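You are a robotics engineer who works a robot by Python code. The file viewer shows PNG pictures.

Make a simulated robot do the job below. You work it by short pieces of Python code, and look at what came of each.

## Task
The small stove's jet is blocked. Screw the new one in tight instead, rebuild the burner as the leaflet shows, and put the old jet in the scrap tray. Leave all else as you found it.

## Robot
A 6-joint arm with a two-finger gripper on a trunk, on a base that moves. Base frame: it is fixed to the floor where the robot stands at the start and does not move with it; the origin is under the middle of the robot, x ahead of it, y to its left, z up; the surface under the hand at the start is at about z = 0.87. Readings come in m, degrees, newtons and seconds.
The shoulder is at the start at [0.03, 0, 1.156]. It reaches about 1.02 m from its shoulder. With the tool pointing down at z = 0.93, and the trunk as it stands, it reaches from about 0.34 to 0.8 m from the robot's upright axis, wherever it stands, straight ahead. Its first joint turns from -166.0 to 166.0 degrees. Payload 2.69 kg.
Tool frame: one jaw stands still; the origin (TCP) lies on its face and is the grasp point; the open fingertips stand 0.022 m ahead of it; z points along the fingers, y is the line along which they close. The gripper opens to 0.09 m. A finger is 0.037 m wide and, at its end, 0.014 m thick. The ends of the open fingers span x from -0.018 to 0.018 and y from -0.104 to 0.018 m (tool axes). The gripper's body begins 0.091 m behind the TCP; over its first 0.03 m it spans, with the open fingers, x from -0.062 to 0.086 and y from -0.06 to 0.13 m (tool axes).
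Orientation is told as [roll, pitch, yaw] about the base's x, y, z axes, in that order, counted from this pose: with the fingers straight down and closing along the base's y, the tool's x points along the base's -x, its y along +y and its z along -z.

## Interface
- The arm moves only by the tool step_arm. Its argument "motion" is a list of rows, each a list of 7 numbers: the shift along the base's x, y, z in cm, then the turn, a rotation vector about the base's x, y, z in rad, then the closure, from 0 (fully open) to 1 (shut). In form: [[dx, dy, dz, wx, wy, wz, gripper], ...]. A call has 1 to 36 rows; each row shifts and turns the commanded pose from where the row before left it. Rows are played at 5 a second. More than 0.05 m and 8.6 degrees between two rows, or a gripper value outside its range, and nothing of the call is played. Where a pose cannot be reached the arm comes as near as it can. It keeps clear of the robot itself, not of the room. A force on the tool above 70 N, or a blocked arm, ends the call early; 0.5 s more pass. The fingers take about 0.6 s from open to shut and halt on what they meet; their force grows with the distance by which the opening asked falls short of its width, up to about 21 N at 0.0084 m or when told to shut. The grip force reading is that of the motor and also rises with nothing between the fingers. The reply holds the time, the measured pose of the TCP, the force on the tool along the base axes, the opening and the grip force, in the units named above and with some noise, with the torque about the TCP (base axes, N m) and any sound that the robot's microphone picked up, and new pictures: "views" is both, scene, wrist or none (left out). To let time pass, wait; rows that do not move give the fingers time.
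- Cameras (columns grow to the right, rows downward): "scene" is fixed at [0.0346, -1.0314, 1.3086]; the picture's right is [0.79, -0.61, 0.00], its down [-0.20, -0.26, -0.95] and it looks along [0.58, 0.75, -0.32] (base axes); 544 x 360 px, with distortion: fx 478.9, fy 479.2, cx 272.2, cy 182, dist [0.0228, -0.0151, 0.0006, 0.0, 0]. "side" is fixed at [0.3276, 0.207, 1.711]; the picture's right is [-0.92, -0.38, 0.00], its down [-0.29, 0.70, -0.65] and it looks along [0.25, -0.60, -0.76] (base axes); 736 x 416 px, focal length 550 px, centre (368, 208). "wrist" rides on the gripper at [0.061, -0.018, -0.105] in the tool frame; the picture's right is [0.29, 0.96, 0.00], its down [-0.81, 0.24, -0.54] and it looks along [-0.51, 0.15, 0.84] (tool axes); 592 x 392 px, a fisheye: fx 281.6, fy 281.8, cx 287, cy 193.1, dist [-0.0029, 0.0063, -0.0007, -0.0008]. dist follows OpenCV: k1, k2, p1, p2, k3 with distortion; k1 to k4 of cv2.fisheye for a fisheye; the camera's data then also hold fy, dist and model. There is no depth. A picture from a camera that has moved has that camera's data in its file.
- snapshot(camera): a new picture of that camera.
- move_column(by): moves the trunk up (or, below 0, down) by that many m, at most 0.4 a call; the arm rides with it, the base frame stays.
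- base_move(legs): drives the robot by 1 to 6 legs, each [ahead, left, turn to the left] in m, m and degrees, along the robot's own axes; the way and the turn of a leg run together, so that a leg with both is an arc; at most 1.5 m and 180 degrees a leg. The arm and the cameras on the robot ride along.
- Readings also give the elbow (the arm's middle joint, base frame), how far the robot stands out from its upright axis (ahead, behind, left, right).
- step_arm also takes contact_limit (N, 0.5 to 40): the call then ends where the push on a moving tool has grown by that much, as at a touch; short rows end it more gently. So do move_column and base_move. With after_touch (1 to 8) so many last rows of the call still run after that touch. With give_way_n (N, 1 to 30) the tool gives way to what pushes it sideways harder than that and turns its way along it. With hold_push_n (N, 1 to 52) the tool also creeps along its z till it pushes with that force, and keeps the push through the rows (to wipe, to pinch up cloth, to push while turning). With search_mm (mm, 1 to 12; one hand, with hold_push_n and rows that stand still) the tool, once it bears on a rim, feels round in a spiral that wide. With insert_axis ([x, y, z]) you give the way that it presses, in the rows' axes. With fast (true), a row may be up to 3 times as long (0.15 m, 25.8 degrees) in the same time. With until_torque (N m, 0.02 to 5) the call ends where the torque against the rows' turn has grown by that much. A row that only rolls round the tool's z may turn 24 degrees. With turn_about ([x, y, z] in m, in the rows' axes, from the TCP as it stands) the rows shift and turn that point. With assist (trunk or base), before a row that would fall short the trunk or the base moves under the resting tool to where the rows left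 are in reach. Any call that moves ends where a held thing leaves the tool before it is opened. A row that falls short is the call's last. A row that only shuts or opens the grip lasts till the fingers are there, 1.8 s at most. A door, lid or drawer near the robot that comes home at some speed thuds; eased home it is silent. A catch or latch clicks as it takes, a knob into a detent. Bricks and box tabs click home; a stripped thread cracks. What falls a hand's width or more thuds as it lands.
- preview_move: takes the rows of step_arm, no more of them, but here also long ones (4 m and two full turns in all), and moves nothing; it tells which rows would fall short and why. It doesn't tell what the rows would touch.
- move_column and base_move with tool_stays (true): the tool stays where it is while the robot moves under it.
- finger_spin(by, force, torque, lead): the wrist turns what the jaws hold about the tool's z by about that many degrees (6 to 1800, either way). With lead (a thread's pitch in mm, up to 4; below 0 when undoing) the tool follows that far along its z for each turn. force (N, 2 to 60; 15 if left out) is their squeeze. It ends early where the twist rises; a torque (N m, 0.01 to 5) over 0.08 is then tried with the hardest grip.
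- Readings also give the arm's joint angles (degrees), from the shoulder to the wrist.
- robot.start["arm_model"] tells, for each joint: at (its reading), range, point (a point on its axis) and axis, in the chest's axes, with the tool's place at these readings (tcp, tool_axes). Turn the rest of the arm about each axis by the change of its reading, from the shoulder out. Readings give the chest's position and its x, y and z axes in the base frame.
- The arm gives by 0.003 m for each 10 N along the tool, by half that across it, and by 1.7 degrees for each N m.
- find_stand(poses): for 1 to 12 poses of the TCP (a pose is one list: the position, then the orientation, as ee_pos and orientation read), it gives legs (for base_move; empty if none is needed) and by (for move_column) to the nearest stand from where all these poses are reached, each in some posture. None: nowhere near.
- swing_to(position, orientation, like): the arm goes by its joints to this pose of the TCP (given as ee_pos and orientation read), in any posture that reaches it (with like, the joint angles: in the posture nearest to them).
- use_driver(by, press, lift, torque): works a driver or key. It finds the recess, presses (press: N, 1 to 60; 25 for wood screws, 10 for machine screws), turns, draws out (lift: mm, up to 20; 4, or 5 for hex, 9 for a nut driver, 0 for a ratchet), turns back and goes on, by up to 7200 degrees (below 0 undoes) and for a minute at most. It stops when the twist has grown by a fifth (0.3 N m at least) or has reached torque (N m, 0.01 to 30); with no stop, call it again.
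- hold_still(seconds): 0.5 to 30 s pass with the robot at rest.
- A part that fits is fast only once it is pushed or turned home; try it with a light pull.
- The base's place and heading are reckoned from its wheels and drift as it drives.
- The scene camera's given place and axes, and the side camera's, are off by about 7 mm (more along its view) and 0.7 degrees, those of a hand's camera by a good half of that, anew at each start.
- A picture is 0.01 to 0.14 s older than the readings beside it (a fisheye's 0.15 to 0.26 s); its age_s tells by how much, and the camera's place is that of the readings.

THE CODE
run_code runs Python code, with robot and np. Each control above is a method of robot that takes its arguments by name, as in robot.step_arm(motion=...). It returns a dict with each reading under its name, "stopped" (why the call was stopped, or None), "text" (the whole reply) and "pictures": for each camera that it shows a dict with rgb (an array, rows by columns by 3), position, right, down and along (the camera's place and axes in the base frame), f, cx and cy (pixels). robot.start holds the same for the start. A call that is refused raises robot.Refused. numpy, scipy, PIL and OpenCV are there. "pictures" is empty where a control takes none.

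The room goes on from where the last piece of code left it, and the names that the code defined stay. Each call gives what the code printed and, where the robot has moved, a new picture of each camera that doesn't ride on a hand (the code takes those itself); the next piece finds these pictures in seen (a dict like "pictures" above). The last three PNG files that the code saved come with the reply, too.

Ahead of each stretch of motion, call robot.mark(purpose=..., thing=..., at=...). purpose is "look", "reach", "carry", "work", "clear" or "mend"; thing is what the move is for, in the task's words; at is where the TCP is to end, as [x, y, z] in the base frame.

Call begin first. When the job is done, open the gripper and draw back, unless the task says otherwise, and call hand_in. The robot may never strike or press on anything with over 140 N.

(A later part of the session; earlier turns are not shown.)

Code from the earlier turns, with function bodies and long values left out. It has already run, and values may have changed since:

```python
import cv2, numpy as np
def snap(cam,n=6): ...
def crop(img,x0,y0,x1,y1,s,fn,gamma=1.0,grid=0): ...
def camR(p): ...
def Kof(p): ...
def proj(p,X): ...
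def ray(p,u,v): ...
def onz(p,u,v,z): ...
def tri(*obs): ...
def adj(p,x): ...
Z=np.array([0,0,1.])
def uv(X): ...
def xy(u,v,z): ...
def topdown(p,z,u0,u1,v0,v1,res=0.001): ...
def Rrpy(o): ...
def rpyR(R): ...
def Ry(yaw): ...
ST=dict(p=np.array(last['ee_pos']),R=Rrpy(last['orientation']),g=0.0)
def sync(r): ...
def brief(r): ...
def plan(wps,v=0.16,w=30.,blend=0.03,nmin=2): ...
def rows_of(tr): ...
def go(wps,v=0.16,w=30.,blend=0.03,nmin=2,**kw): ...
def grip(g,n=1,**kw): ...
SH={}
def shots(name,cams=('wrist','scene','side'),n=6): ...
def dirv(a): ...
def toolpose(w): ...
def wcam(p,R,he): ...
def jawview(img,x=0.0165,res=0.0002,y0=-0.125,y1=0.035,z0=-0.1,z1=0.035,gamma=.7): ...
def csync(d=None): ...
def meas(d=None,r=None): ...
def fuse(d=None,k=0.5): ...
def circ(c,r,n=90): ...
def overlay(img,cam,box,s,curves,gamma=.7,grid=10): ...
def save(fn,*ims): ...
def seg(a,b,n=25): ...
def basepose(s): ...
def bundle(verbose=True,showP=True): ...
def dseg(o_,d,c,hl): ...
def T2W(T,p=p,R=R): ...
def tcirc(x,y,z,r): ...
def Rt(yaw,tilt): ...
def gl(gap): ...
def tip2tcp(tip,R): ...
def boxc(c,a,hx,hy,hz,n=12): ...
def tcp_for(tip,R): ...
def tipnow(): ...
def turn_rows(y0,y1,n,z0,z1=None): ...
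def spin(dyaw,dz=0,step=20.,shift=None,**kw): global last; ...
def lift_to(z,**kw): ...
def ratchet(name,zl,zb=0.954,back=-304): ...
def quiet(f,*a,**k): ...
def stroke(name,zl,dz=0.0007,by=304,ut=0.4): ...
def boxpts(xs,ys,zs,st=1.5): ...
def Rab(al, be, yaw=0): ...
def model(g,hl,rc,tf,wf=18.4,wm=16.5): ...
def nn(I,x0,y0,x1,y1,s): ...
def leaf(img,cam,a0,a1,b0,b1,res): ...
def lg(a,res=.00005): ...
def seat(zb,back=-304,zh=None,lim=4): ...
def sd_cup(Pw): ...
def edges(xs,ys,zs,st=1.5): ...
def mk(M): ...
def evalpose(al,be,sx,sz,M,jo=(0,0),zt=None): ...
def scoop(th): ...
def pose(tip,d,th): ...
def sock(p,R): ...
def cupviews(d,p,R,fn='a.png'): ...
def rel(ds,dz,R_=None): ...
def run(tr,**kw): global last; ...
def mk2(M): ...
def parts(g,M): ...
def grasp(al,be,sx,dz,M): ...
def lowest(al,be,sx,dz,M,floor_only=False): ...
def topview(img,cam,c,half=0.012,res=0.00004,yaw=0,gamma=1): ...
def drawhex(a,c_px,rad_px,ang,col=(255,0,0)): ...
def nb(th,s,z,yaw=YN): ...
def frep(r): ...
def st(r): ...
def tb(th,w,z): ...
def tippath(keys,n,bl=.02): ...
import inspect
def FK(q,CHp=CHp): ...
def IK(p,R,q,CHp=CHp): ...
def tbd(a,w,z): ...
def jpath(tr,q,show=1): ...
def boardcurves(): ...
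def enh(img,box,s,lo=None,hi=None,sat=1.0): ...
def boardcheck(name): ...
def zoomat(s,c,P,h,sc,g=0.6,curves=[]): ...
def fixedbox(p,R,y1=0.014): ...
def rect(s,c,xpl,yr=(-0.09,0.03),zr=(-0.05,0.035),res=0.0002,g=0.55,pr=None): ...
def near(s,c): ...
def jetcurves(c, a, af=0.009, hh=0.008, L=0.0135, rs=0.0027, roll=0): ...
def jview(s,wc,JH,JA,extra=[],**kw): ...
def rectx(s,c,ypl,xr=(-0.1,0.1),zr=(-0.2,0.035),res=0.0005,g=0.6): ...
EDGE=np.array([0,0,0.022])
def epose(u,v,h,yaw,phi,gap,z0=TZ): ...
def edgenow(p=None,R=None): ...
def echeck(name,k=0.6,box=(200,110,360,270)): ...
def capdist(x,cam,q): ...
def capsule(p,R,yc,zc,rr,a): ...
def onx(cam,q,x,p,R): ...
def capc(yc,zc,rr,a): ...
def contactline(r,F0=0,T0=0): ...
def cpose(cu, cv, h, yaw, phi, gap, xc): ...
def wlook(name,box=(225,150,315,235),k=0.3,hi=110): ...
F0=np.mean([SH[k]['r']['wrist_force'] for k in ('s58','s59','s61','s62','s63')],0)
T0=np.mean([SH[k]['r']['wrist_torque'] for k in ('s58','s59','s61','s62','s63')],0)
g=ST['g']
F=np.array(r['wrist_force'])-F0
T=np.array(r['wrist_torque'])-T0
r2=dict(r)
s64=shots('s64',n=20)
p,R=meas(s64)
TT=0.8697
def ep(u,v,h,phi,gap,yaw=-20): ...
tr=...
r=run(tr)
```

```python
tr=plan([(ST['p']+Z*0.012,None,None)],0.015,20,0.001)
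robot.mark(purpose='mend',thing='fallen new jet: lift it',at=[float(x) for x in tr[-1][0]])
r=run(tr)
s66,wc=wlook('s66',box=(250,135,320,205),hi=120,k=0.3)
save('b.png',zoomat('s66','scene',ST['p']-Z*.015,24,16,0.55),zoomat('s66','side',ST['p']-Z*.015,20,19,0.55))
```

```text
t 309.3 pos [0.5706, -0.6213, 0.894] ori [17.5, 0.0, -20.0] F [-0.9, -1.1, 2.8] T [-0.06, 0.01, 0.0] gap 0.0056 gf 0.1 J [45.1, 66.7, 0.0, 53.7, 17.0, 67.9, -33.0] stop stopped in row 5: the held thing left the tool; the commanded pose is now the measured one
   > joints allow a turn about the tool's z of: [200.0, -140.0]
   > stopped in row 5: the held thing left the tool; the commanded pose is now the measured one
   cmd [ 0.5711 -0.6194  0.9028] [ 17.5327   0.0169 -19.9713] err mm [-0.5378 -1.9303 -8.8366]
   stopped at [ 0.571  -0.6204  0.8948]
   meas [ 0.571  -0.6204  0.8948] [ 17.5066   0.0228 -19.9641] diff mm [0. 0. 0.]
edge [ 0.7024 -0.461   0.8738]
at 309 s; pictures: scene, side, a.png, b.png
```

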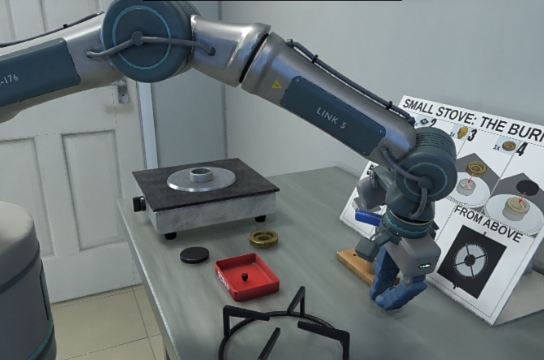

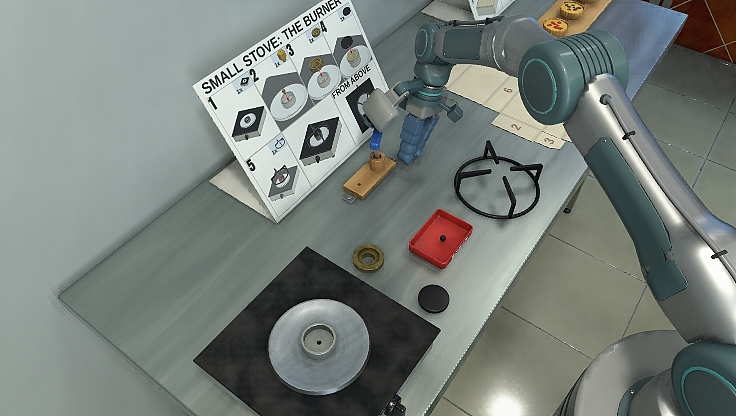

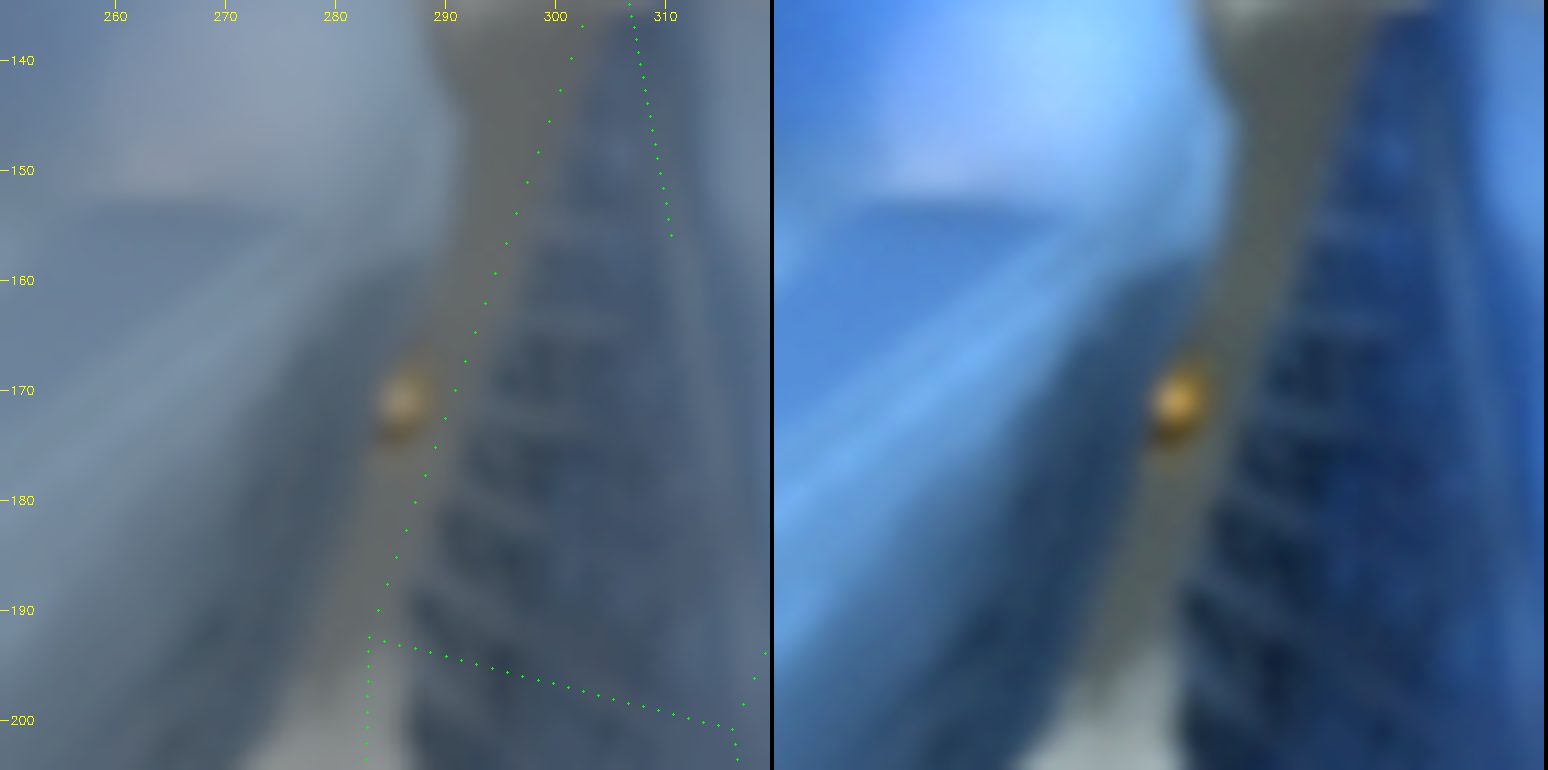

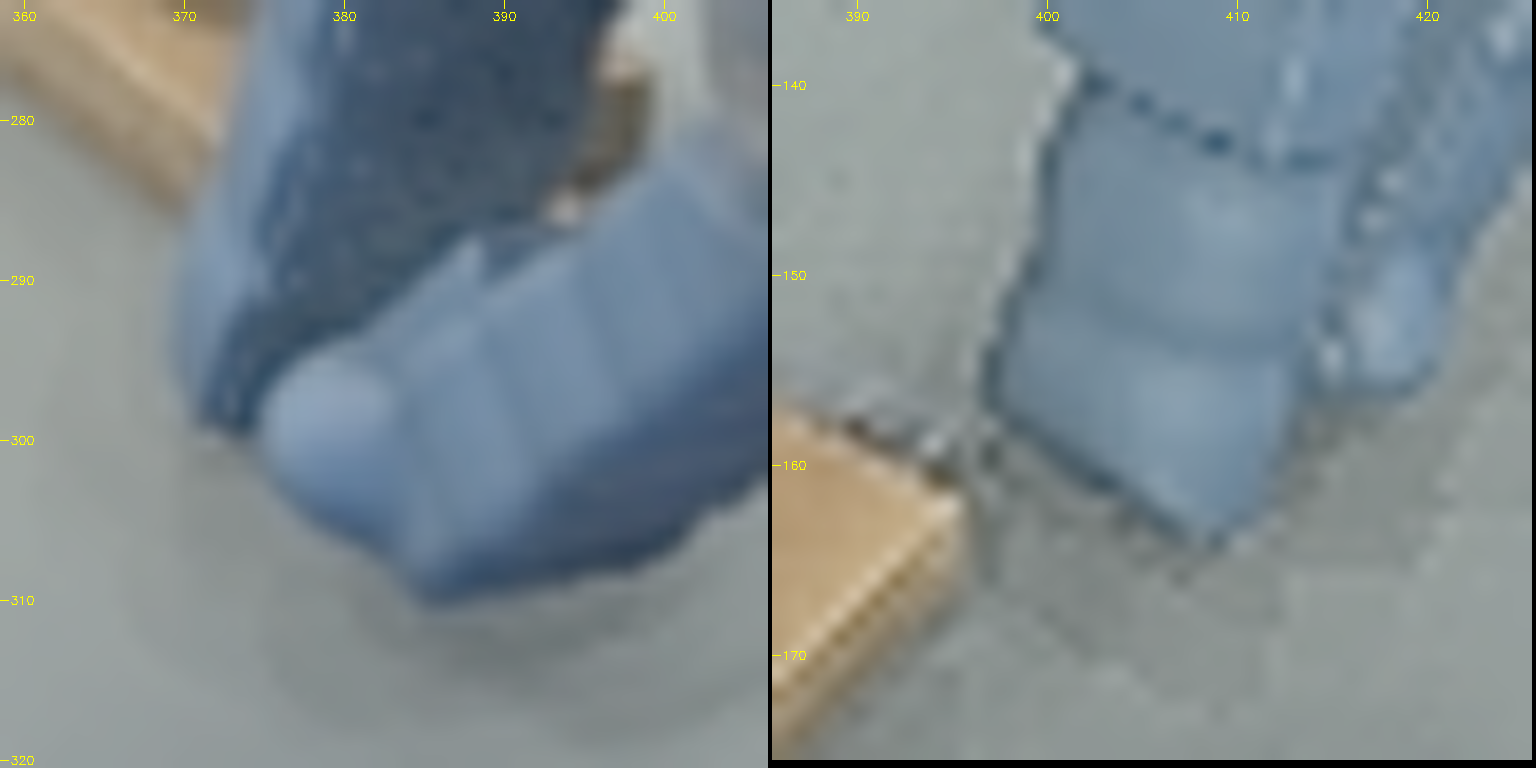

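```python
e=edgenow()
tr=[ep(e[0],e[1]+0.0005,0.0065,17,0.005),ep(e[0],e[1]+0.0015,0.008,16,0.009),ep(e[0],e[1]+0.002,0.008,15,0.015),ep(e[0],e[1]+0.002,0.0065,14.5,0.019),ep(e[0],e[1]+0.002,0.0055,14.5,0.019)]
robot.mark(purpose='mend',thing='fallen new jet: open round it again',at=[float(x) for x in tr[-1][0]])
r=run(tr)
s67,wc=wlook('s67',box=(235,125,315,205),hi=150,k=0.3)
```

```text
t 310.5 pos [0.5719, -0.6169, 0.8933] ori [14.5, 0.2, -20.0] F [0.1, 0.3, -0.1] T [0.04, 0.02, -0.02] gap 0.019 gf 0.1 J [44.0, 65.3, 0.0, 56.1, 14.5, 65.3, -31.1] stop None
   > joints allow a turn about the tool's z of: [200.0, -140.0]
   cmd [ 0.5718 -0.6174  0.8965] [ 14.5   0.  -20. ] err mm [ 0.0825  0.5438 -3.1992]
   meas [ 0.5712 -0.6166  0.894 ] [ 14.4695   0.1907 -19.967 ] diff mm [-0.6234  0.8847 -2.5186]
edge [ 0.7021 -0.4588  0.8744]
at 311 s; pictures: scene, side, a.png
```

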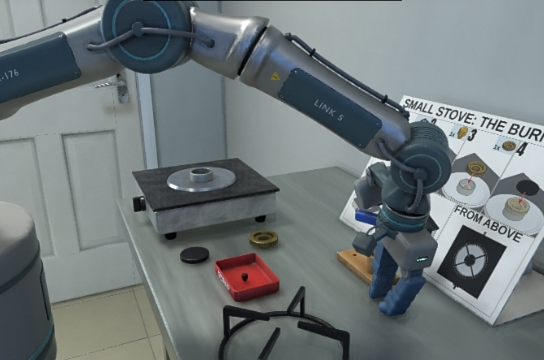

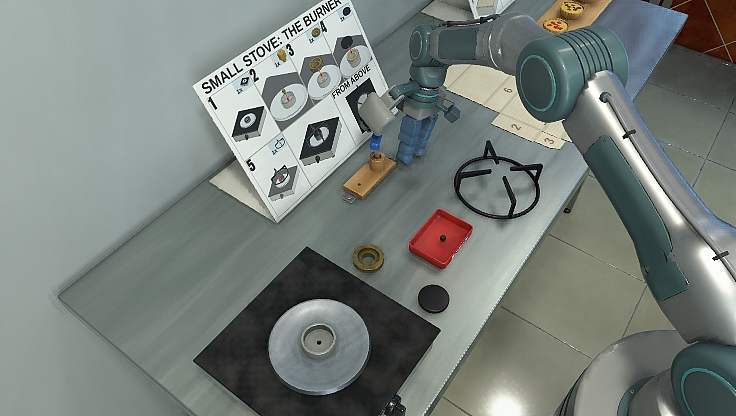

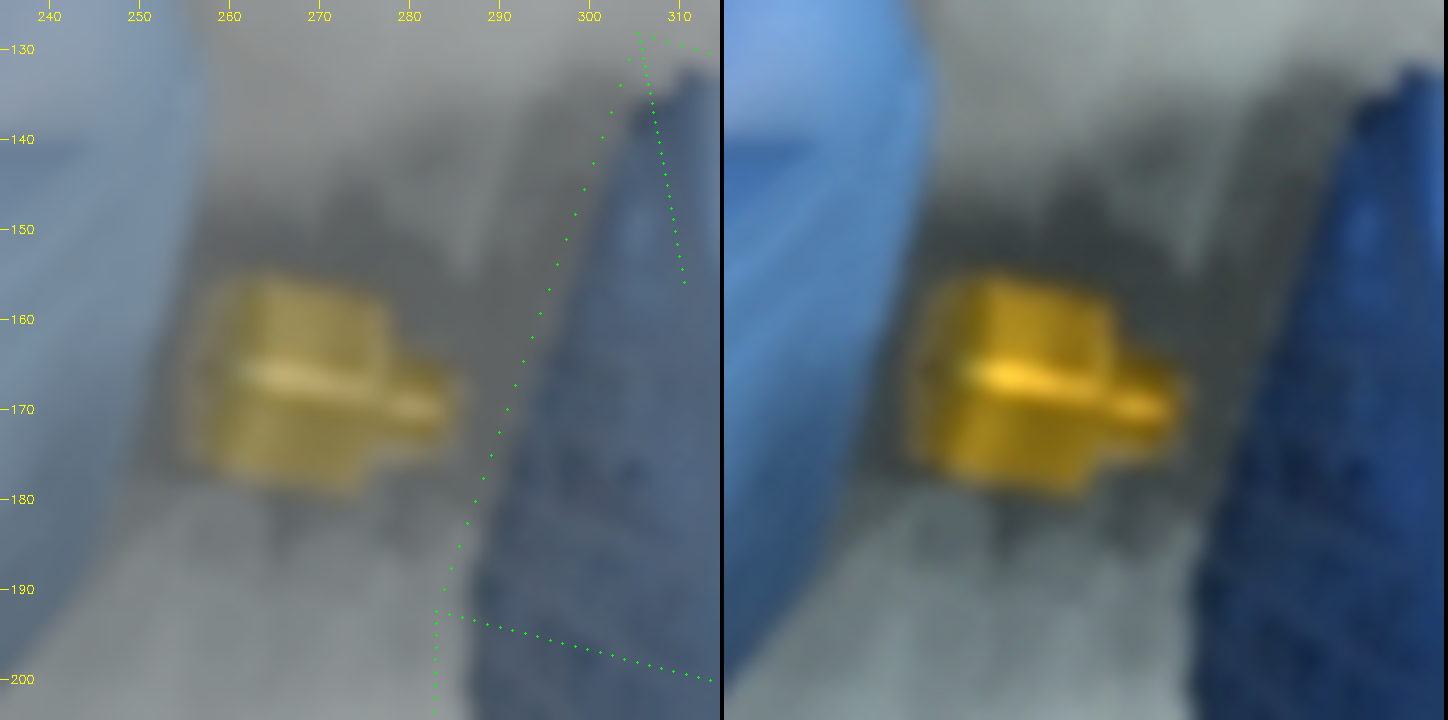

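```python
fuse(s67,0.85); e=edgenow(); print(e)
tr=[ep(0.7022,-0.4585,0.0012,14.5,0.019),ep(0.7022,-0.4587,0.0004,15,0.0157),ep(0.7022,-0.4592,0.0002,16.8,0.0157),ep(0.7022,-0.4594,0.0001,17.5,0.0124),ep(0.7022,-0.4594,0.0,19,0.0124),ep(0.7022,-0.4594,0.0,19,0.0124),ep(0.7022,-0.4594,0.0,19,0.0124)]
robot.mark(purpose='mend',thing='fallen new jet: pinch it gently',at=[float(x) for x in tr[-1][0]])
r=run(tr)
s68,wc=wlook('s68',box=(250,135,320,205),hi=130,k=0.0)
```

```text
meas [ 0.5712 -0.6166  0.894 ] [ 14.4695   0.1907 -19.967 ] diff mm [-0.4364  0.6193 -1.763 ]
[ 0.7016 -0.4583  0.8729]
t 312.2 pos [0.5732, -0.6177, 0.8912] ori [19.0, -0.2, -20.1] F [0.7, -0.7, -0.1] T [0.0, 0.0, -0.02] gap 0.0125 gf 0.1 J [45.3, 67.5, 0.0, 52.8, 18.4, 68.8, -33.7] stop None
   > mean force: [0.09, 0.04, 0.26]
   > joints allow a turn about the tool's z of: [200.0, -130.0]
   cmd [ 0.571  -0.6194  0.8905] [ 19.   0. -20.] err mm [2.2314 1.668  0.6986]
   meas [ 0.573  -0.6179  0.8913] [ 18.968   -0.2143 -20.0542] diff mm [2.0331 1.4987 0.8096]
edge [ 0.7022 -0.4594  0.8697]
at 312 s; pictures: scene, side, a.png
```

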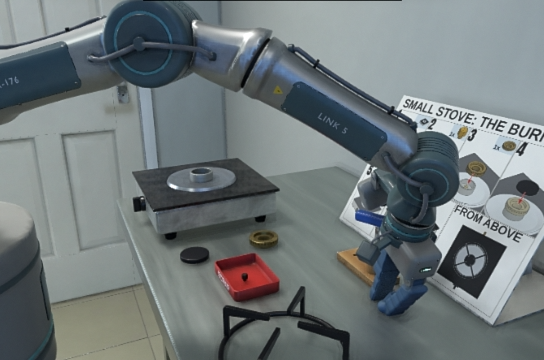

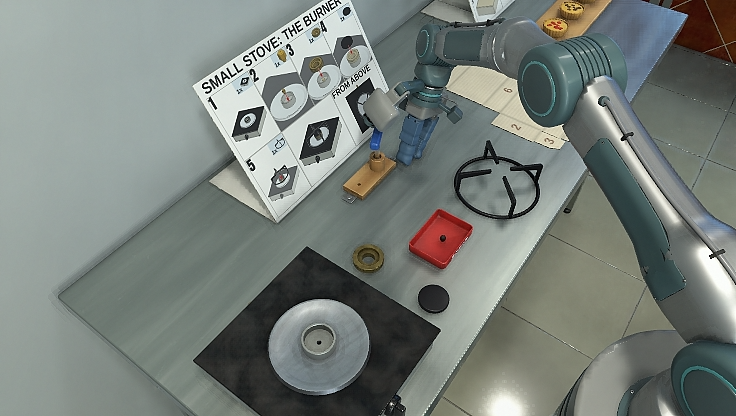

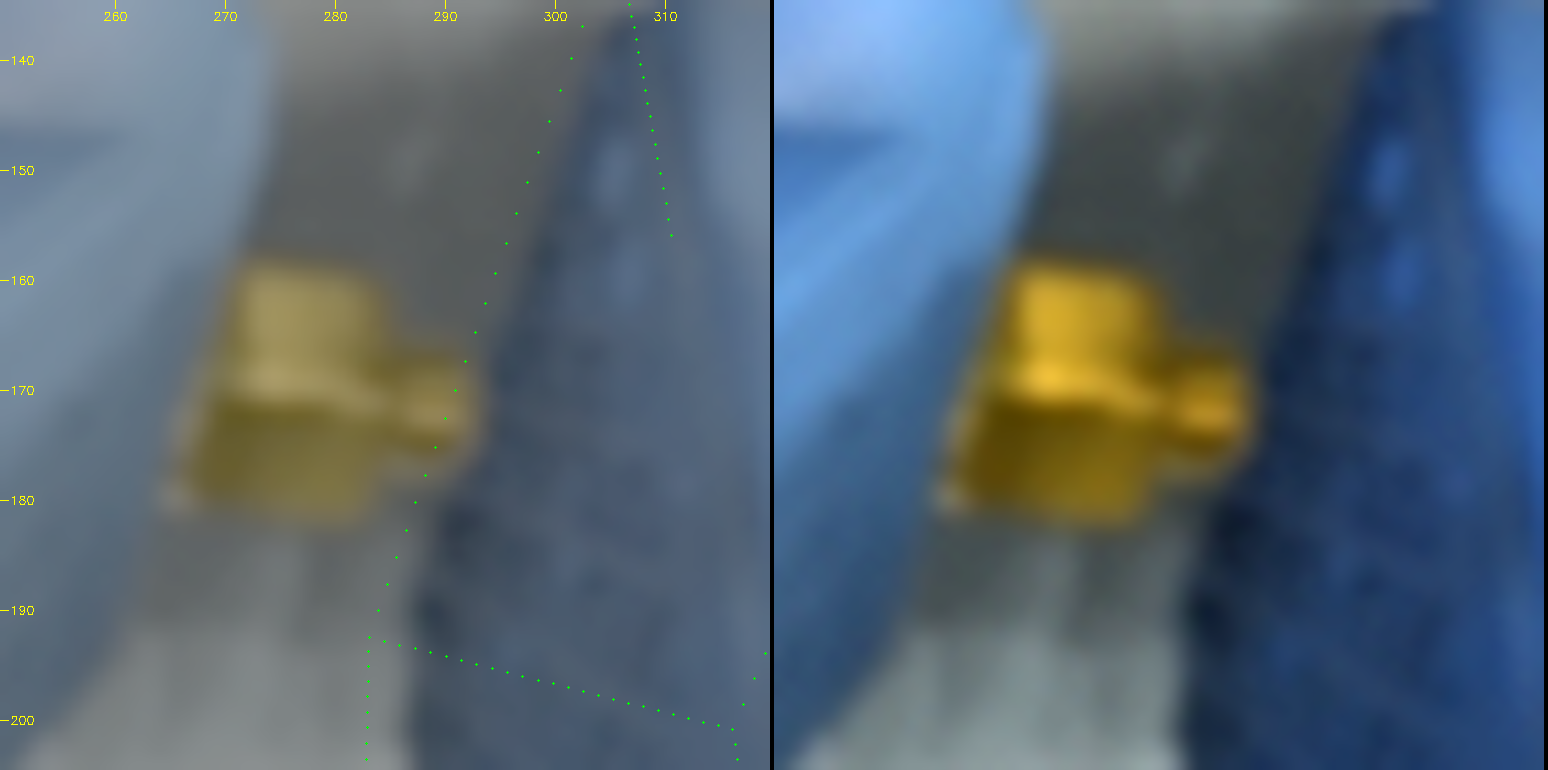

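```python
tr=[ep(0.7022,-0.4594,-0.0003,19.6,0.0124),ep(0.7022,-0.4594,-0.0004,20,0.0092)]+[ep(0.7022,-0.4594,-0.0004,20,0.0092)]*3
r=run(tr)
s69,wc=wlook('s69',box=(250,135,320,205),hi=130,k=0.0)
```

```text
t 313.4 pos [0.5733, -0.6178, 0.8909] ori [19.8, -0.2, -20.1] F [0.9, 0.0, 3.4] T [0.04, -0.02, -0.02] gap 0.0097 gf 1.4 J [45.6, 68.0, 0.0, 52.1, 19.1, 69.5, -34.2] stop None
   > mean force: [0.47, 0.54, 2.39]
   > joints allow a turn about the tool's z of: [200.0, -130.0]
   cmd [ 0.5708 -0.6197  0.89  ] [ 20.   0. -20.] err mm [2.4552 1.9081 0.9268]
   meas [ 0.5729 -0.6176  0.8909] [ 19.8329  -0.2732 -20.0681] diff mm [2.0584 2.0943 0.9324]
edge [ 0.7022 -0.4594  0.8693]
at 313 s; pictures: scene, side, a.png
```

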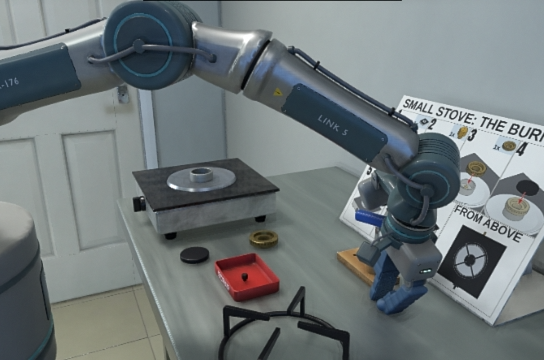

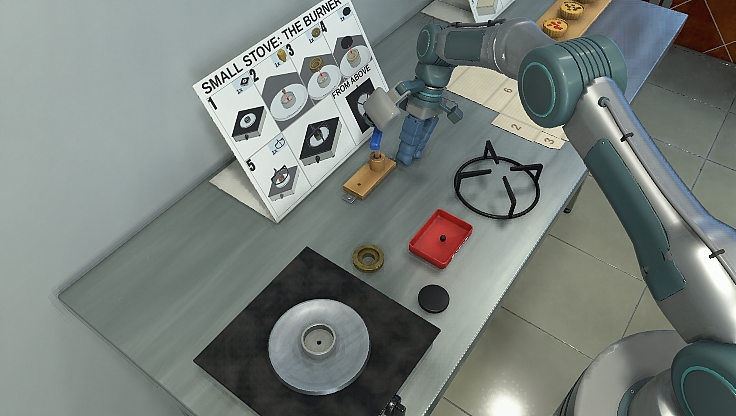

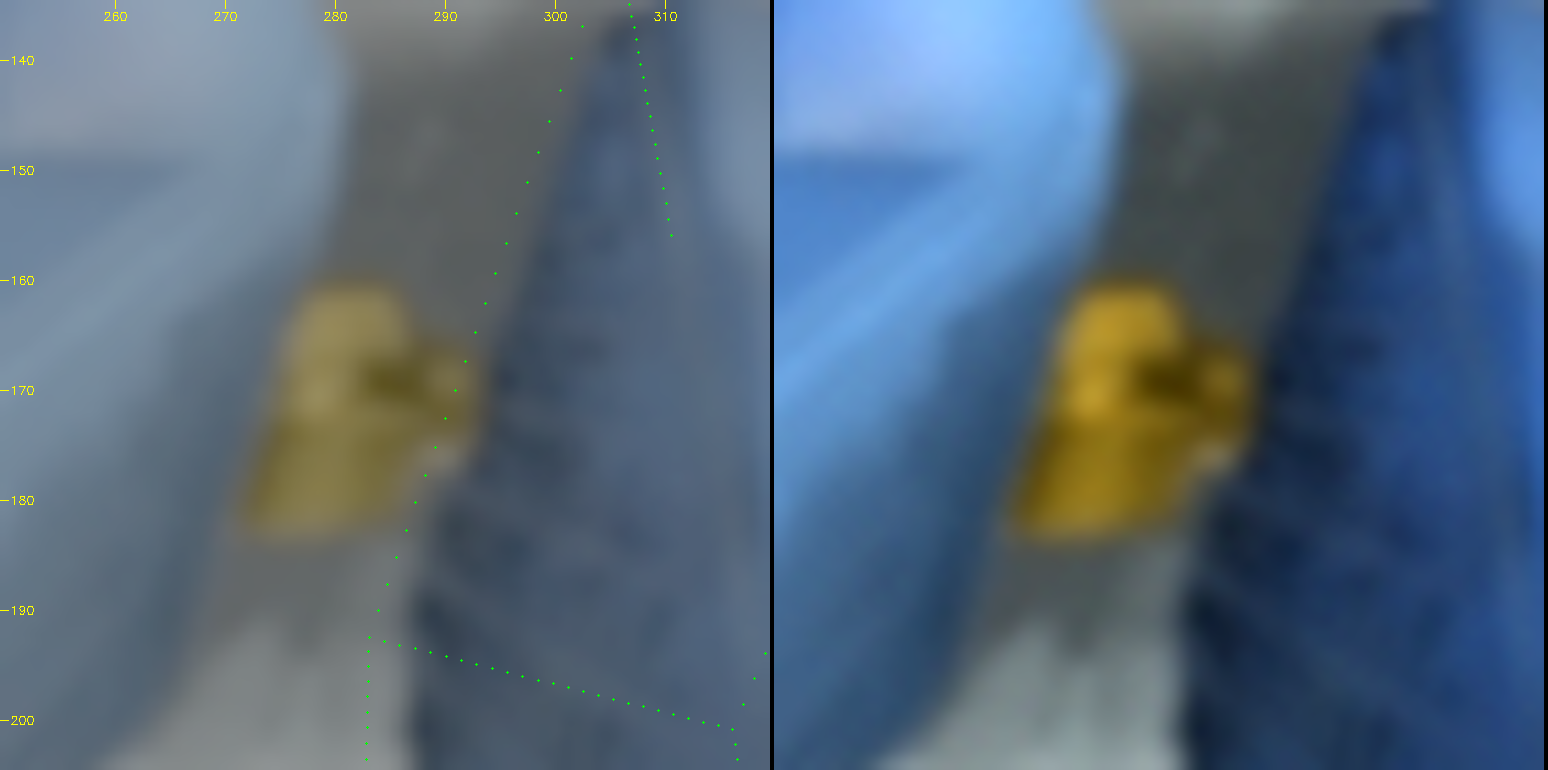

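```python
tr=plan([(ST['p']+Z*0.008,None,None)],0.012,20,0.001)
robot.mark(purpose='mend',thing='fallen new jet: lift it',at=[float(x) for x in tr[-1][0]])
r=run(tr)
s70,wc=wlook('s70',box=(250,135,320,205),hi=130,k=0.0)
save('b.png',zoomat('s70','scene',ST['p']-Z*.015,24,16,0.55),zoomat('s70','side',ST['p']-Z*.015,20,19,0.55))
```

```text
t 314.8 pos [0.5709, -0.6193, 0.8979] ori [19.8, -0.2, -20.1] F [0.9, -0.6, 0.4] T [0.0, -0.01, 0.0] gap 0.0083 gf 0.1 J [45.6, 67.1, 0.0, 52.8, 19.1, 69.7, -34.1] stop None
   > joints allow a turn about the tool's z of: [200.0, -130.0]
   cmd [ 0.5708 -0.6197  0.898 ] [ 20.   0. -20.] err mm [ 0.0552  0.4081 -0.0732]
   meas [ 0.5707 -0.6192  0.8981] [ 19.807   -0.2322 -20.0626] diff mm [-0.1204  0.485   0.1141]
edge [ 0.7022 -0.4594  0.8773]
at 315 s; pictures: scene, side, a.png, b.png
```

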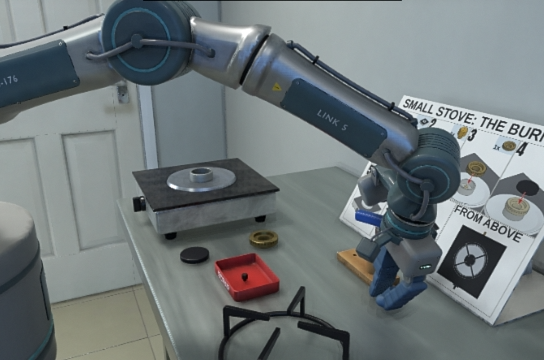

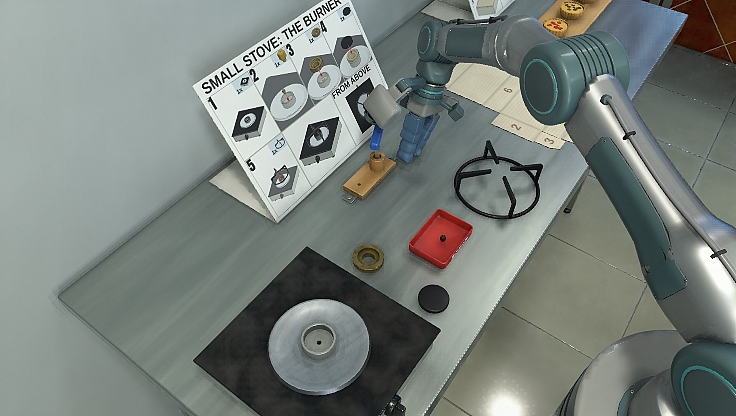

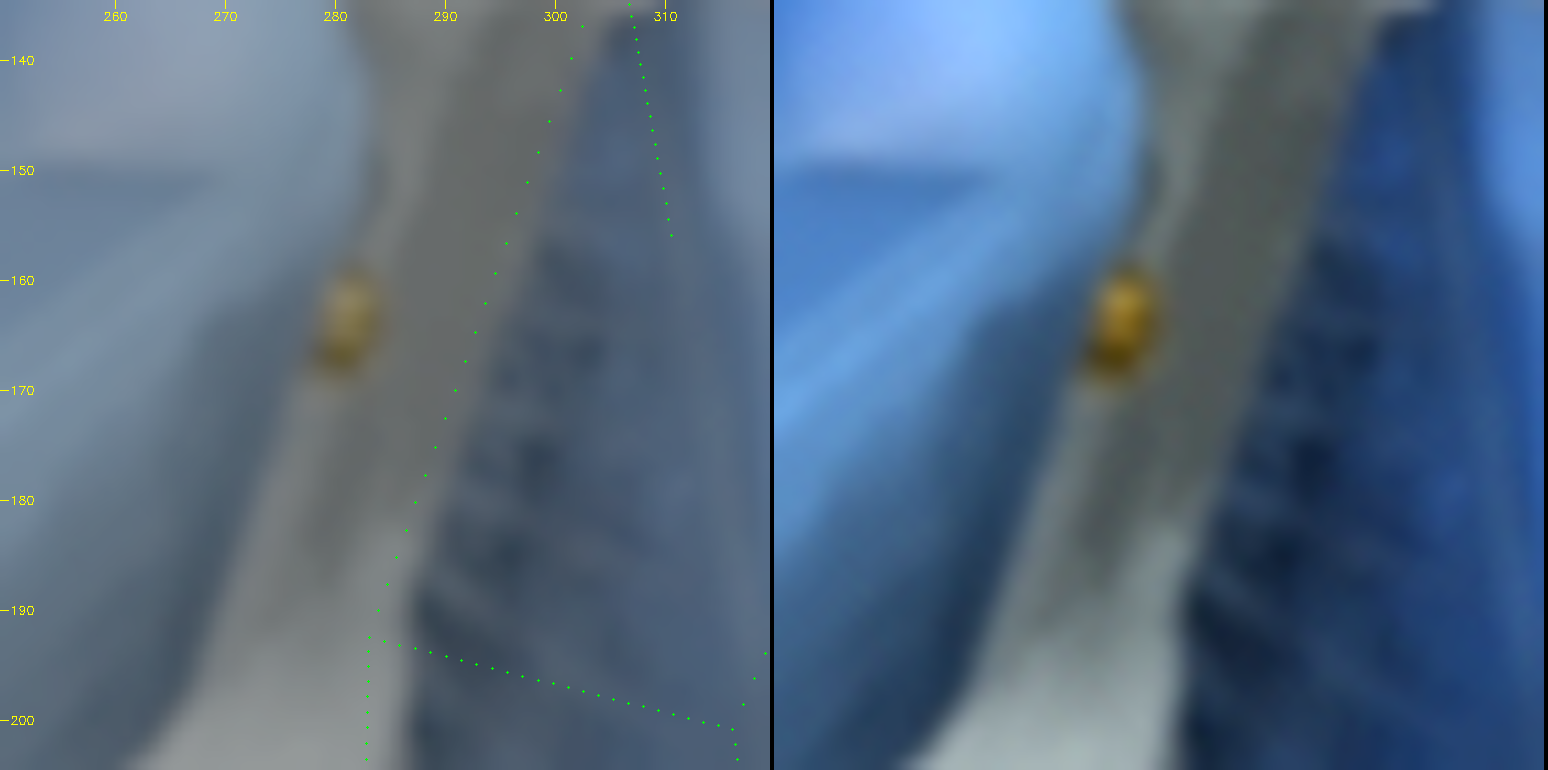

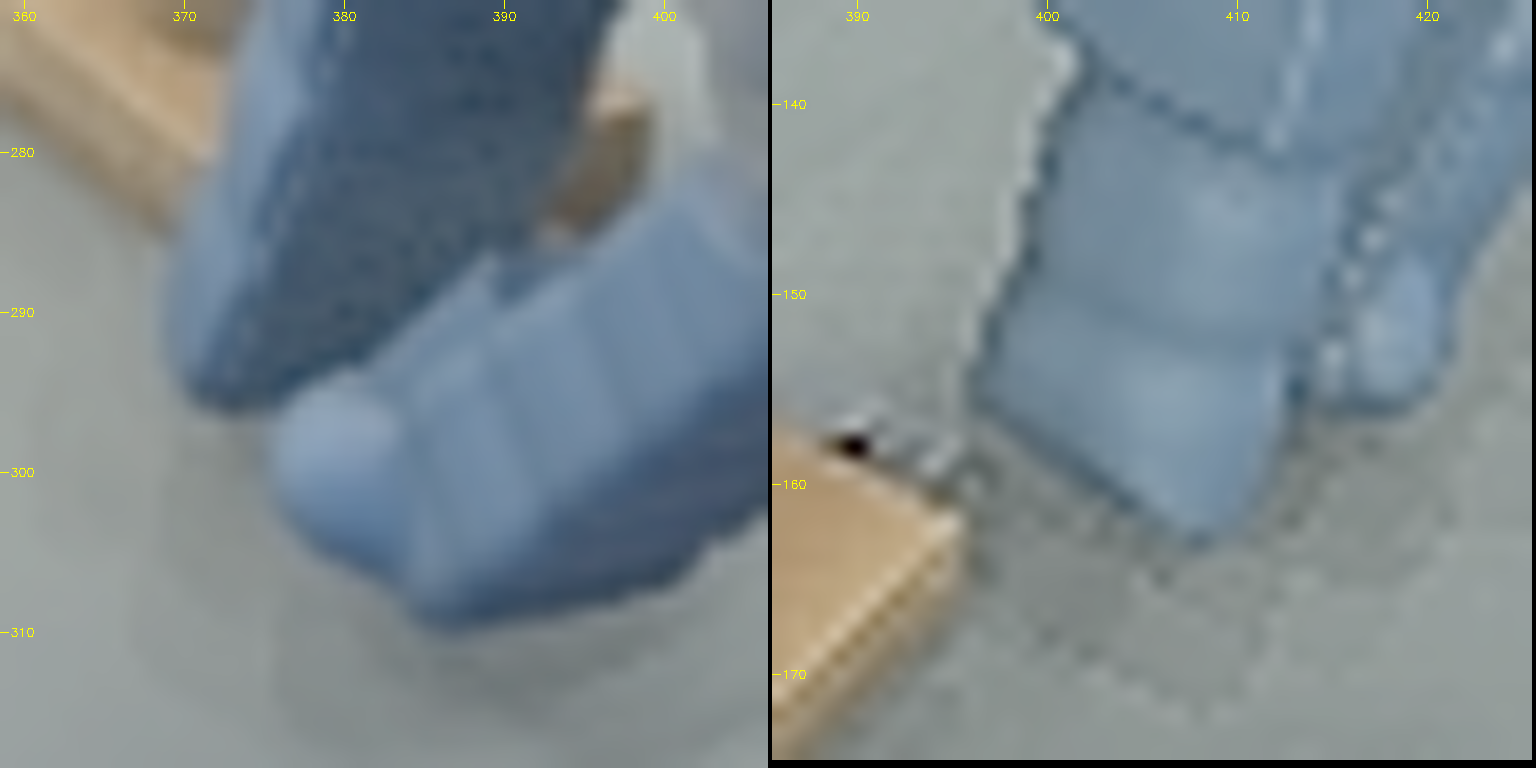

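```python
import time
def sample(N,seed=0):
    g=np.random.default_rng(seed); P={}
    P['r']=g.uniform(6.5,10,N); P['zc']=(21.3-g.uniform(-0.3,1.5,N)-P['r']-(18.2+P['r'])*.25)/.968
    P['mp']=g.uniform(.45,1.2,N); P['mt']=g.uniform(.3,.9,N); P['k']=np.exp(g.uniform(np.log(3),np.log(20),N))
    P['dh']=g.normal(0,.5,N); P['dg']=g.normal(0,.6,N); P['t']=g.uniform(8,18,N); P['x0']=g.uniform(0,1.2,N); P['w']=np.full(N,4.5); P['rs']=g.uniform(2.4,2.9,N)
    return P
def sim2(P,keys,flip=False,dt=2.5e-4,rec=0.1,state=None):
    # keys: t, ex, ez, phi, gap (mm, deg); units mm, N, s ; mass in N s^2/mm
    K=np.array(keys,float); N=len(P['r']); m=6e-6*4; I=m*20; W=0.058
    L0,L1,L2=8.0,3.0,-5.3; rs=P['rs']; w=P['w']; o=np.ones(N)
    VX=np.array([L0*o,L0*o,L1*o,L1*o,L2*o,L2*o]); VZ=np.array([rs,-rs,w,-w,w,-w])
    rects=[(L1,L0,rs),(L2,L1,w)]
    ph=np.radians(K[0,3])
    if not flip: th=0*o; x=K[0,1]-(w+rs-K[0,2])*np.tan(ph)-L0-P['x0']
    else: th=np.pi*o; x=K[0,1]-(2*w-K[0,2])*np.tan(ph)+L2-P['x0']
    z=w.copy(); vx=0*o; vz=0*o; om=0*o; dx=0*o; dz=0*o; g=K[0,4]+P['dg']
    PY,PZ=-49.,-82.5; RR=np.hypot(PY+18.2+P['r'],P['zc']-PZ)
    S=np.zeros((18,N)); k=P['k']; c=2*np.sqrt(k*m)*.35; out=[]; prev=None; n=int((K[-1,0]-K[0,0])/dt); T=K[0,0]+np.arange(n)*dt
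    tr=[np.interp(T,K[:,0],K[:,j]) for j in range(1,5)]
    for i in range(n):
        ex=tr[0][i]+dx; ez=tr[1][i]+dz+P['dh']; ph=np.radians(tr[2][i]); cp,sp=np.cos(ph),np.sin(ph)
        cy=-(g+P['r']); cz=PZ+np.sqrt(RR**2-(cy-PY)**2); CX=ex+cy*cp+(cz-22)*sp; CZ=ez+cy*sp-(cz-22)*cp
        if prev is None: prev=(ex,ez,CX,CZ,ph)
        vE=((ex-prev[0])/dt,(ez-prev[1])/dt); vC=((CX-prev[2])/dt,(CZ-prev[3])/dt); wH=(ph-prev[4])/dt; prev=(ex,ez,CX,CZ,ph)
        ct,st_=np.cos(th),np.sin(th); RX=VX*ct-VZ*st_; RZ=VX*st_+VZ*ct; X=x+RX; Zz=z+RZ
        D=np.zeros((18,N)); NX=D.copy(); NZ=D.copy(); QX=D.copy(); QZ=D.copy(); UX=D.copy(); UZ=D.copy()
        D[:6]=-Zz; NZ[:6]=1; QX[:6]=RX; QZ[:6]=RZ
        ty=(X-ex)*cp+(Zz-ez)*sp; tz=-((X-ex)*sp-(Zz-ez)*cp); ins=(ty>0)&(tz>0)&(ty<18); f=ty<tz
        D[6:12]=np.where(ins,np.minimum(ty,tz),-1); NX[6:12]=np.where(f,-cp,sp); NZ[6:12]=np.where(f,-sp,-cp); QX[6:12]=RX; QZ[6:12]=RZ
        UX[6:12]=vE[0]-wH*(Zz-ez); UZ[6:12]=vE[1]+wH*(X-ex)
        for j,(a,b,h) in enumerate(rects):
            lx=(ex-x)*ct+(ez-z)*st_; lz=-(ex-x)*st_+(ez-z)*ct; d1=np.minimum(lx-a,b-lx) if j else np.where(lx>a,b-lx,-1); d2=h-np.abs(lz); f=d1<d2
            nx=np.where(f,np.where((lx-a<b-lx)&(j==1),1.,-1.),0); nz=np.where(f,0,-np.sign(lz)); D[12+j]=np.minimum(d1,d2); NX[12+j]=nx*ct-nz*st_; NZ[12+j]=nx*st_+nz*ct; QX[12+j]=ex-x; QZ[12+j]=ez-z; UX[12+j]=vE[0]; UZ[12+j]=vE[1]
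            lx=(CX-x)*ct+(CZ-z)*st_; lz=-(CX-x)*st_+(CZ-z)*ct; px=np.clip(lx,a,b); pz=np.clip(lz,-h,h); dd=np.hypot(px-lx,pz-lz)+1e-9; nx=(px-lx)/dd; nz=(pz-lz)/dd
            D[14+j]=P['r']-dd; NX[14+j]=nx*ct-nz*st_; NZ[14+j]=nx*st_+nz*ct; QX[14+j]=px*ct-pz*st_; QZ[14+j]=px*st_+pz*ct
            UX[14+j]=vC[0]-wH*NZ[14+j]*dd; UZ[14+j]=vC[1]+wH*NX[14+j]*dd
        D[16:]=-1
        wx=vx-om*QZ-UX; wz=vz+om*QX-UZ; vn=wx*NX+wz*NZ; vt=-wx*NZ+wz*NX
        Fn=np.where(D>0,np.maximum(k*D-c*vn,0),0); MU=np.vstack([np.tile(P['mt'],(6,1)),np.tile(P['mp'],(12,1))])
        S=np.clip(S-k*vt*dt,-MU*Fn,MU*Fn); Ft=np.clip(S-c*vt*.5,-MU*Fn,MU*Fn)
        FX=Fn*NX-Ft*NZ; FZ=Fn*NZ+Ft*NX
        vx+=FX.sum(0)/m*dt; vz+=(FZ.sum(0)-W)/m*dt; om+=(QX*FZ-QZ*FX).sum(0)/I*dt; x+=vx*dt; z+=vz*dt; th+=om*dt
        low=np.minimum(np.minimum(ez,ez+P['t']*sp),CZ-P['r']); Nt=np.maximum(-low,0)*25
        dx+=(-FX[6:].sum(0)-6*dx)/.25*dt; dz+=(-FZ[6:].sum(0)+Nt-3.3*dz)/.25*dt
        sl=(cy-PY)/(cz-PZ); fy=-(FX[14:16].sum(0)*cp+FZ[14:16].sum(0)*sp); fz=-(FX[14:16].sum(0)*sp-FZ[14:16].sum(0)*cp)
        fm=np.clip(2.5*(g-tr[3][i]-P['dg']),-21,21); g=np.maximum(g+(-fm-(fy-sl*fz))/.12*dt,0)
        if i%int(round(rec/dt))==0 or i==n-1: out.append([T[i]*o,-np.degrees(th),z,x-ex,g,fm,3.3*dz])
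    return np.array(out)
t_=time.time(); P=sample(120)
o=sim2(P,[(0,0,0.3,19,13.5),(.1,0,0.3,19,12.4),(.2,0,0,19.6,12.4),(.4,0,-.3,20,9.2),(.6,0,-.3,20,9.2),(1.1,0,7.6,20,9.2),(1.3,0,7.6,20,9.2)])
print(time.time()-t_)
i=6; held=o[-1,2]>8
for nm,j in (('pitch',1),('gap',4),('gf',5),('Fz',6)): print(nm,np.percentile(o[i,j],[10,25,50,75,90]))
print('held',held.mean(),'mp held',np.percentile(P['mp'][held],[0,25,50]),'not',np.percentile(P['mp'][~held],[50,75,100]))
for lo,hi in ((6.5,7.7),(7.7,8.8),(8.8,10)):
    s_=(P['r']>lo)&(P['r']<=hi); print(lo,hi,np.median(o[i][:,s_],1))
```

```text
7.509779930114746
pitch [ 0.5243  3.1212  5.9574  8.2397 10.0859]
gap [ 8.7996  9.2627  9.5334  9.9489 10.2273]
gf [0.029  0.0909 0.7639 1.4311 2.3572]
Fz [-0.0505  0.0828  0.9223  1.9722  2.8372]
held 0.575 mp held [0.5542 0.8142 0.9722] not [0.6844 0.8915 1.1955]
6.5 7.7 [  0.6      7.5759  12.3765 -10.3946   9.9527   1.8071   0.9927]
7.7 8.8 [  0.6      5.7637  11.7572 -10.4752   9.5247   0.7317   1.0793]
8.8 10 [  0.6      3.4602   4.4975 -10.6311   9.4509   0.202    0.7194]
at 315 s; pictures: none, as the robot has not moved
```

```python
src=inspect.getsource(sim2).replace("-np.degrees(th),z,x-ex","-np.degrees(th),z.copy(),x-ex"); exec(src)
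t_=time.time(); P=sample(1500,1)
o=sim2(P,[(0,0,0.3,19,13.5),(.05,0,0.3,19,12.4),(.1,0,0,19.6,12.4),(.25,0,-.3,20,9.2),(.4,0,-.3,20,9.2),(.7,0,7.6,20,9.2),(.8,0,7.6,20,9.2)])
print(time.time()-t_)
i=4; held=o[-1,2]>8
ok=(~held)&(o[i,5]>0.5)&(o[i,5]<2.6)&(o[i,4]>8.8)&(o[i,4]<10.4)&(o[i,1]>4)
print(ok.sum())
for k_ in P: print(k_,np.percentile(P[k_][ok],[5,25,50,75,95]))
print('pitch',np.percentile(o[i,1][ok],[5,50,95]),'Fz',np.percentile(o[i,6][ok],[5,50,95]))
P1={k_:v_[ok] for k_,v_ in P.items()}
o=sim2(P1,[(0,0,0,17.5,13),(.3,0,0,17.5,5),(.45,0,0,17.5,-8),(.6,0,0,17.5,-8),(.7,0,0,17.5,5),(.8,0,0,17.5,5)],rec=.05)
for j in range(0,len(o),2): print(np.round(o[j,0,0],2),'pitch',np.percentile(o[j,1],[10,50,90]).round(),'gap',np.percentile(o[j,4],[10,50,90]).round(1),'Fz',np.percentile(o[j,6],[10,50,90]).round(1))
```

```text
15.451022624969482
134
r [6.6428 7.0534 7.7304 8.1833 9.1555]
zc [5.2504 6.1741 6.9287 7.5178 8.345 ]
mp [0.4586 0.5013 0.5493 0.6126 0.6872]
mt [0.331  0.4588 0.6326 0.7625 0.8767]
k [ 3.2302  4.8417  7.2601 12.7493 17.8901]
dh [-0.8617 -0.3574 -0.0654  0.243   0.5857]
dg [-0.8102 -0.4359 -0.1055  0.2383  0.5731]
t [ 8.3776 10.3868 13.5198 15.4665 17.3702]
x0 [0.0397 0.2373 0.4972 0.7354 1.1186]
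w [4.5 4.5 4.5 4.5 4.5]
rs [2.4467 2.5467 2.6393 2.7746 2.878 ]
pitch [ 4.8588  9.259  17.2086] Fz [-0.0183  1.0807  3.4321]
0.0 pitch [ 0. -0. -0.] gap [12.4 12.9 13.4] Fz [0.  0.  0.1]
0.1 pitch [0. 1. 6.] gap [10.8 11.3 11.9] Fz [0.  0.2 1.8]
0.2 pitch [ 7. 13. 20.] gap [8.5 9.  9.6] Fz [0.  0.2 1.9]
0.3 pitch [24. 27. 32.] gap [6.1 6.6 7.2] Fz [0.1 0.6 1.9]
0.4 pitch [53. 56. 60.] gap [0.  0.5 1.4] Fz [0.3 1.  2.4]
0.5 pitch [53. 57. 62.] gap [0. 0. 0.] Fz [0.3 1.1 2.3]
0.6 pitch [53. 57. 62.] gap [0. 0. 0.] Fz [0.3 1.1 2.3]
0.7 pitch [47. 51. 56.] gap [1.2 1.5 1.8] Fz [0.5 1.4 2.9]
0.8 pitch [34. 38. 44.] gap [3.6 4.2 4.7] Fz [1.6 2.8 4.6]
at 315 s; pictures: none, as the robot has not moved
```

```python
src3=src.replace("def sim2(P,keys,","def sim3(P,TT_,keys,").replace("K=np.array(keys,float); N=len(P['r'])","N=len(P['r']); K=np.array([[np.broadcast_to(np.array(v,float),(N,)) for v in [t]+list(k)] for t,k in zip(TT_,keys)])")
src3=src3.replace("n=int((K[-1,0]-K[0,0])/dt); T=K[0,0]+np.arange(n)*dt","n=int((TT_[-1]-TT_[0])/dt); T=TT_[0]+np.arange(n)*dt")
src3=src3.replace("    tr=[np.interp(T,K[:,0],K[:,j]) for j in range(1,5)]\n","    U_=np.interp(T,TT_,np.arange(len(TT_)))\n")
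src3=src3.replace("        ex=tr[0][i]+dx; ez=tr[1][i]+dz+P['dh']; ph=np.radians(tr[2][i])","        j_=min(int(U_[i]),len(TT_)-2); kk=K[j_]+(K[j_+1]-K[j_])*(U_[i]-j_)\n        ex=kk[1]+dx; ez=kk[2]+dz+P['dh']; ph=np.radians(kk[3])").replace("tr[3][i]","kk[4]")
exec(src3)
def draw(n,rep,seed=0):
    g=np.random.default_rng(seed); idx=g.integers(0,len(P1['r']),n); Q={k:v[idx].copy() for k,v in P1.items()}
    Q['dh']=g.normal(0,.5,n); Q['dg']=g.normal(0,.6,n); Q['mp']=Q['mp']+g.uniform(0,.1,n)
    return {k:np.tile(v,rep) for k,v in Q.items()}
import itertools
def grid(n,**kw):
    C=list(itertools.product(*kw.values())); return C,[np.repeat([c[j] for c in C],n).astype(float) for j in range(len(kw))]
n=40
for flip,phis,gaps in ((False,(8,11,14,17),(6.3,7.3,8.3,9.3,10.3)),(True,(15,18,21,24),(6.3,7.3,8.3,9.3,10.3))):
    C,(ph_,ga_)=grid(n,ph=phis,ga=gaps); Q=draw(n,len(C)); t_=time.time()
    o=sim3(Q,[0,.35,.45,.75,.85],[(0,0,ph_,13.5),(0,0,ph_,ga_),(0,0,ph_,ga_),(0,8,ph_,ga_),(0,8,ph_,ga_)],flip=flip)
    print('flip',flip,time.time()-t_); print((o[-1,2]>8).reshape(len(phis),len(gaps),n).mean(2).round(2)); print(np.median(o[-1,5].reshape(len(phis),len(gaps),n),2).round(1))
```

```text
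flip False 9.868213415145874
[[0.05 0.1  0.08 0.08 0.02]
 [0.08 0.15 0.2  0.15 0.08]
 [0.12 0.22 0.28 0.18 0.12]
 [0.05 0.05 0.08 0.08 0.02]]
[[0. 0. 0. 0. 0.]
 [0. 0. 0. 0. 0.]
 [0. 0. 0. 0. 0.]
 [0. 0. 0. 0. 0.]]
flip True 8.98046612739563
[[0.05 0.05 0.05 0.08 0.05]
 [0.18 0.2  0.2  0.2  0.2 ]
 [0.65 0.65 0.7  0.72 0.68]
 [0.92 0.98 0.98 0.98 0.92]]
[[0.  0.  0.  0.  0. ]
 [0.  0.  0.  0.  0. ]
 [4.5 3.7 3.2 2.3 1. ]
 [6.6 5.6 4.4 3.3 1.8]]
at 315 s; pictures: none, as the robot has not moved
```

```python
n=30
C,(p0_,p1_,dr_)=grid(n,p0=(17,),p1=(10,5,0,-5),dr=(0,3,6,9,12)); Q=draw(n,len(C)); t_=time.time()
h1=np.where(p1_<0,-12*np.sin(np.radians(p1_)),0)
o=sim3(Q,[0,.4,.45,.75,1.05,1.1,1.4,1.7],[(0,0,p0_,13),(0,0,p0_,0),(0,0,p0_,-8),(0,h1-.3,p1_,-8),(dr_,h1-.3,p1_,-8),(dr_,h1-.3,p1_,-8),(dr_,14,p1_,-8),(dr_,14,p1_,-8)],rec=.05)
print(time.time()-t_)
def standing(o): return (np.abs(o[-1,1]-90)<10)&(o[-1,2]<9)
print(standing(o).reshape(4,5,n).mean(2).round(2))
for j in (9,15,22): print(o[j,0,0]); print(np.median(o[j,1].reshape(4,5,n),2).round())
```

```text
13.988523006439209
[[0.1  0.9  0.97 0.83 0.27]
 [0.23 0.93 0.97 0.57 0.27]
 [0.47 0.77 0.77 0.67 0.67]
 [0.27 0.27 0.27 0.27 0.27]]
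0.45
[[60. 60. 60. 60. 60.]
 [60. 60. 60. 60. 60.]
 [60. 60. 60. 60. 60.]
 [60. 60. 60. 60. 60.]]
0.75
[[66. 66. 66. 66. 66.]
 [71. 71. 71. 71. 71.]
 [69. 69. 69. 69. 69.]
 [60. 60. 60. 60. 60.]]
1.1
[[ 66.  80.  91. 100. 112.]
 [ 71.  86.  96. 106. 116.]
 [ 68.  90.  90.  93.  93.]
 [  0.   0.   0.   0.   0.]]
at 315 s; pictures: none, as the robot has not moved
```

```python
n=40
C,(p1_,dr_,w_,dh_)=grid(n,p1=(10,7,4),dr=(3.5,5,6.5),w=(4.5,5.2),dh=(-.8,.6)); Q=draw(n,len(C),3); Q['w']=w_
o=sim3(Q,[0,.4,.45,.75,1.05,1.1,1.4,1.7],[(0,dh_,17,13.5),(0,dh_,17,0),(0,dh_,17,-8),(dr_*.25,dh_,p1_,-8),(dr_,dh_,p1_,-8),(dr_,dh_,p1_,-8),(dr_,14,p1_,-8),(dr_,14,p1_,-8)],rec=.05)
print(standing(o).reshape(9,4,n).mean(2).round(2))
tr=[ep(0.7005,-0.4590,0.0085,18,0.013),ep(0.6990,-0.4582,0.008,15.5,0.019),ep(0.6985,-0.4580,0.0055,14.5,0.019),ep(0.6985,-0.4580,0.0035,14.5,0.019)]
robot.mark(purpose='mend',thing='fallen new jet: open round it again',at=[float(x) for x in tr[-1][0]])
r=run(tr)
s71,wc=wlook('s71',box=(235,130,315,210),hi=150,k=0.3)
```

```text
[[1.   0.62 0.98 0.85]
 [1.   0.8  0.98 0.88]
 [1.   0.9  0.98 0.95]
 [1.   0.57 0.98 0.85]
 [1.   0.82 0.98 0.88]
 [1.   0.88 0.98 0.95]
 [1.   0.62 0.98 0.78]
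 [1.   0.75 0.98 0.82]
 [1.   0.78 0.98 0.9 ]]
t 316.1 pos [0.5692, -0.6157, 0.8948] ori [14.8, -0.1, -20.0] F [-0.2, -0.2, -0.7] T [-0.08, -0.06, -0.03] gap 0.0182 gf 0.0 J [44.1, 64.7, 0.0, 57.5, 15.0, 64.6, -31.7] stop None
   > joints allow a turn about the tool's z of: [200.0, -140.0]
   cmd [ 0.5683 -0.6156  0.8945] [ 14.5   0.  -20. ] err mm [ 0.9288 -0.1229  0.3008]
   meas [ 0.5691 -0.6155  0.8951] [ 14.8371  -0.0651 -19.9848] diff mm [0.8733 0.0296 0.6161]
edge [ 0.6988 -0.4579  0.8734]
at 316 s; pictures: scene, side, a.png
```

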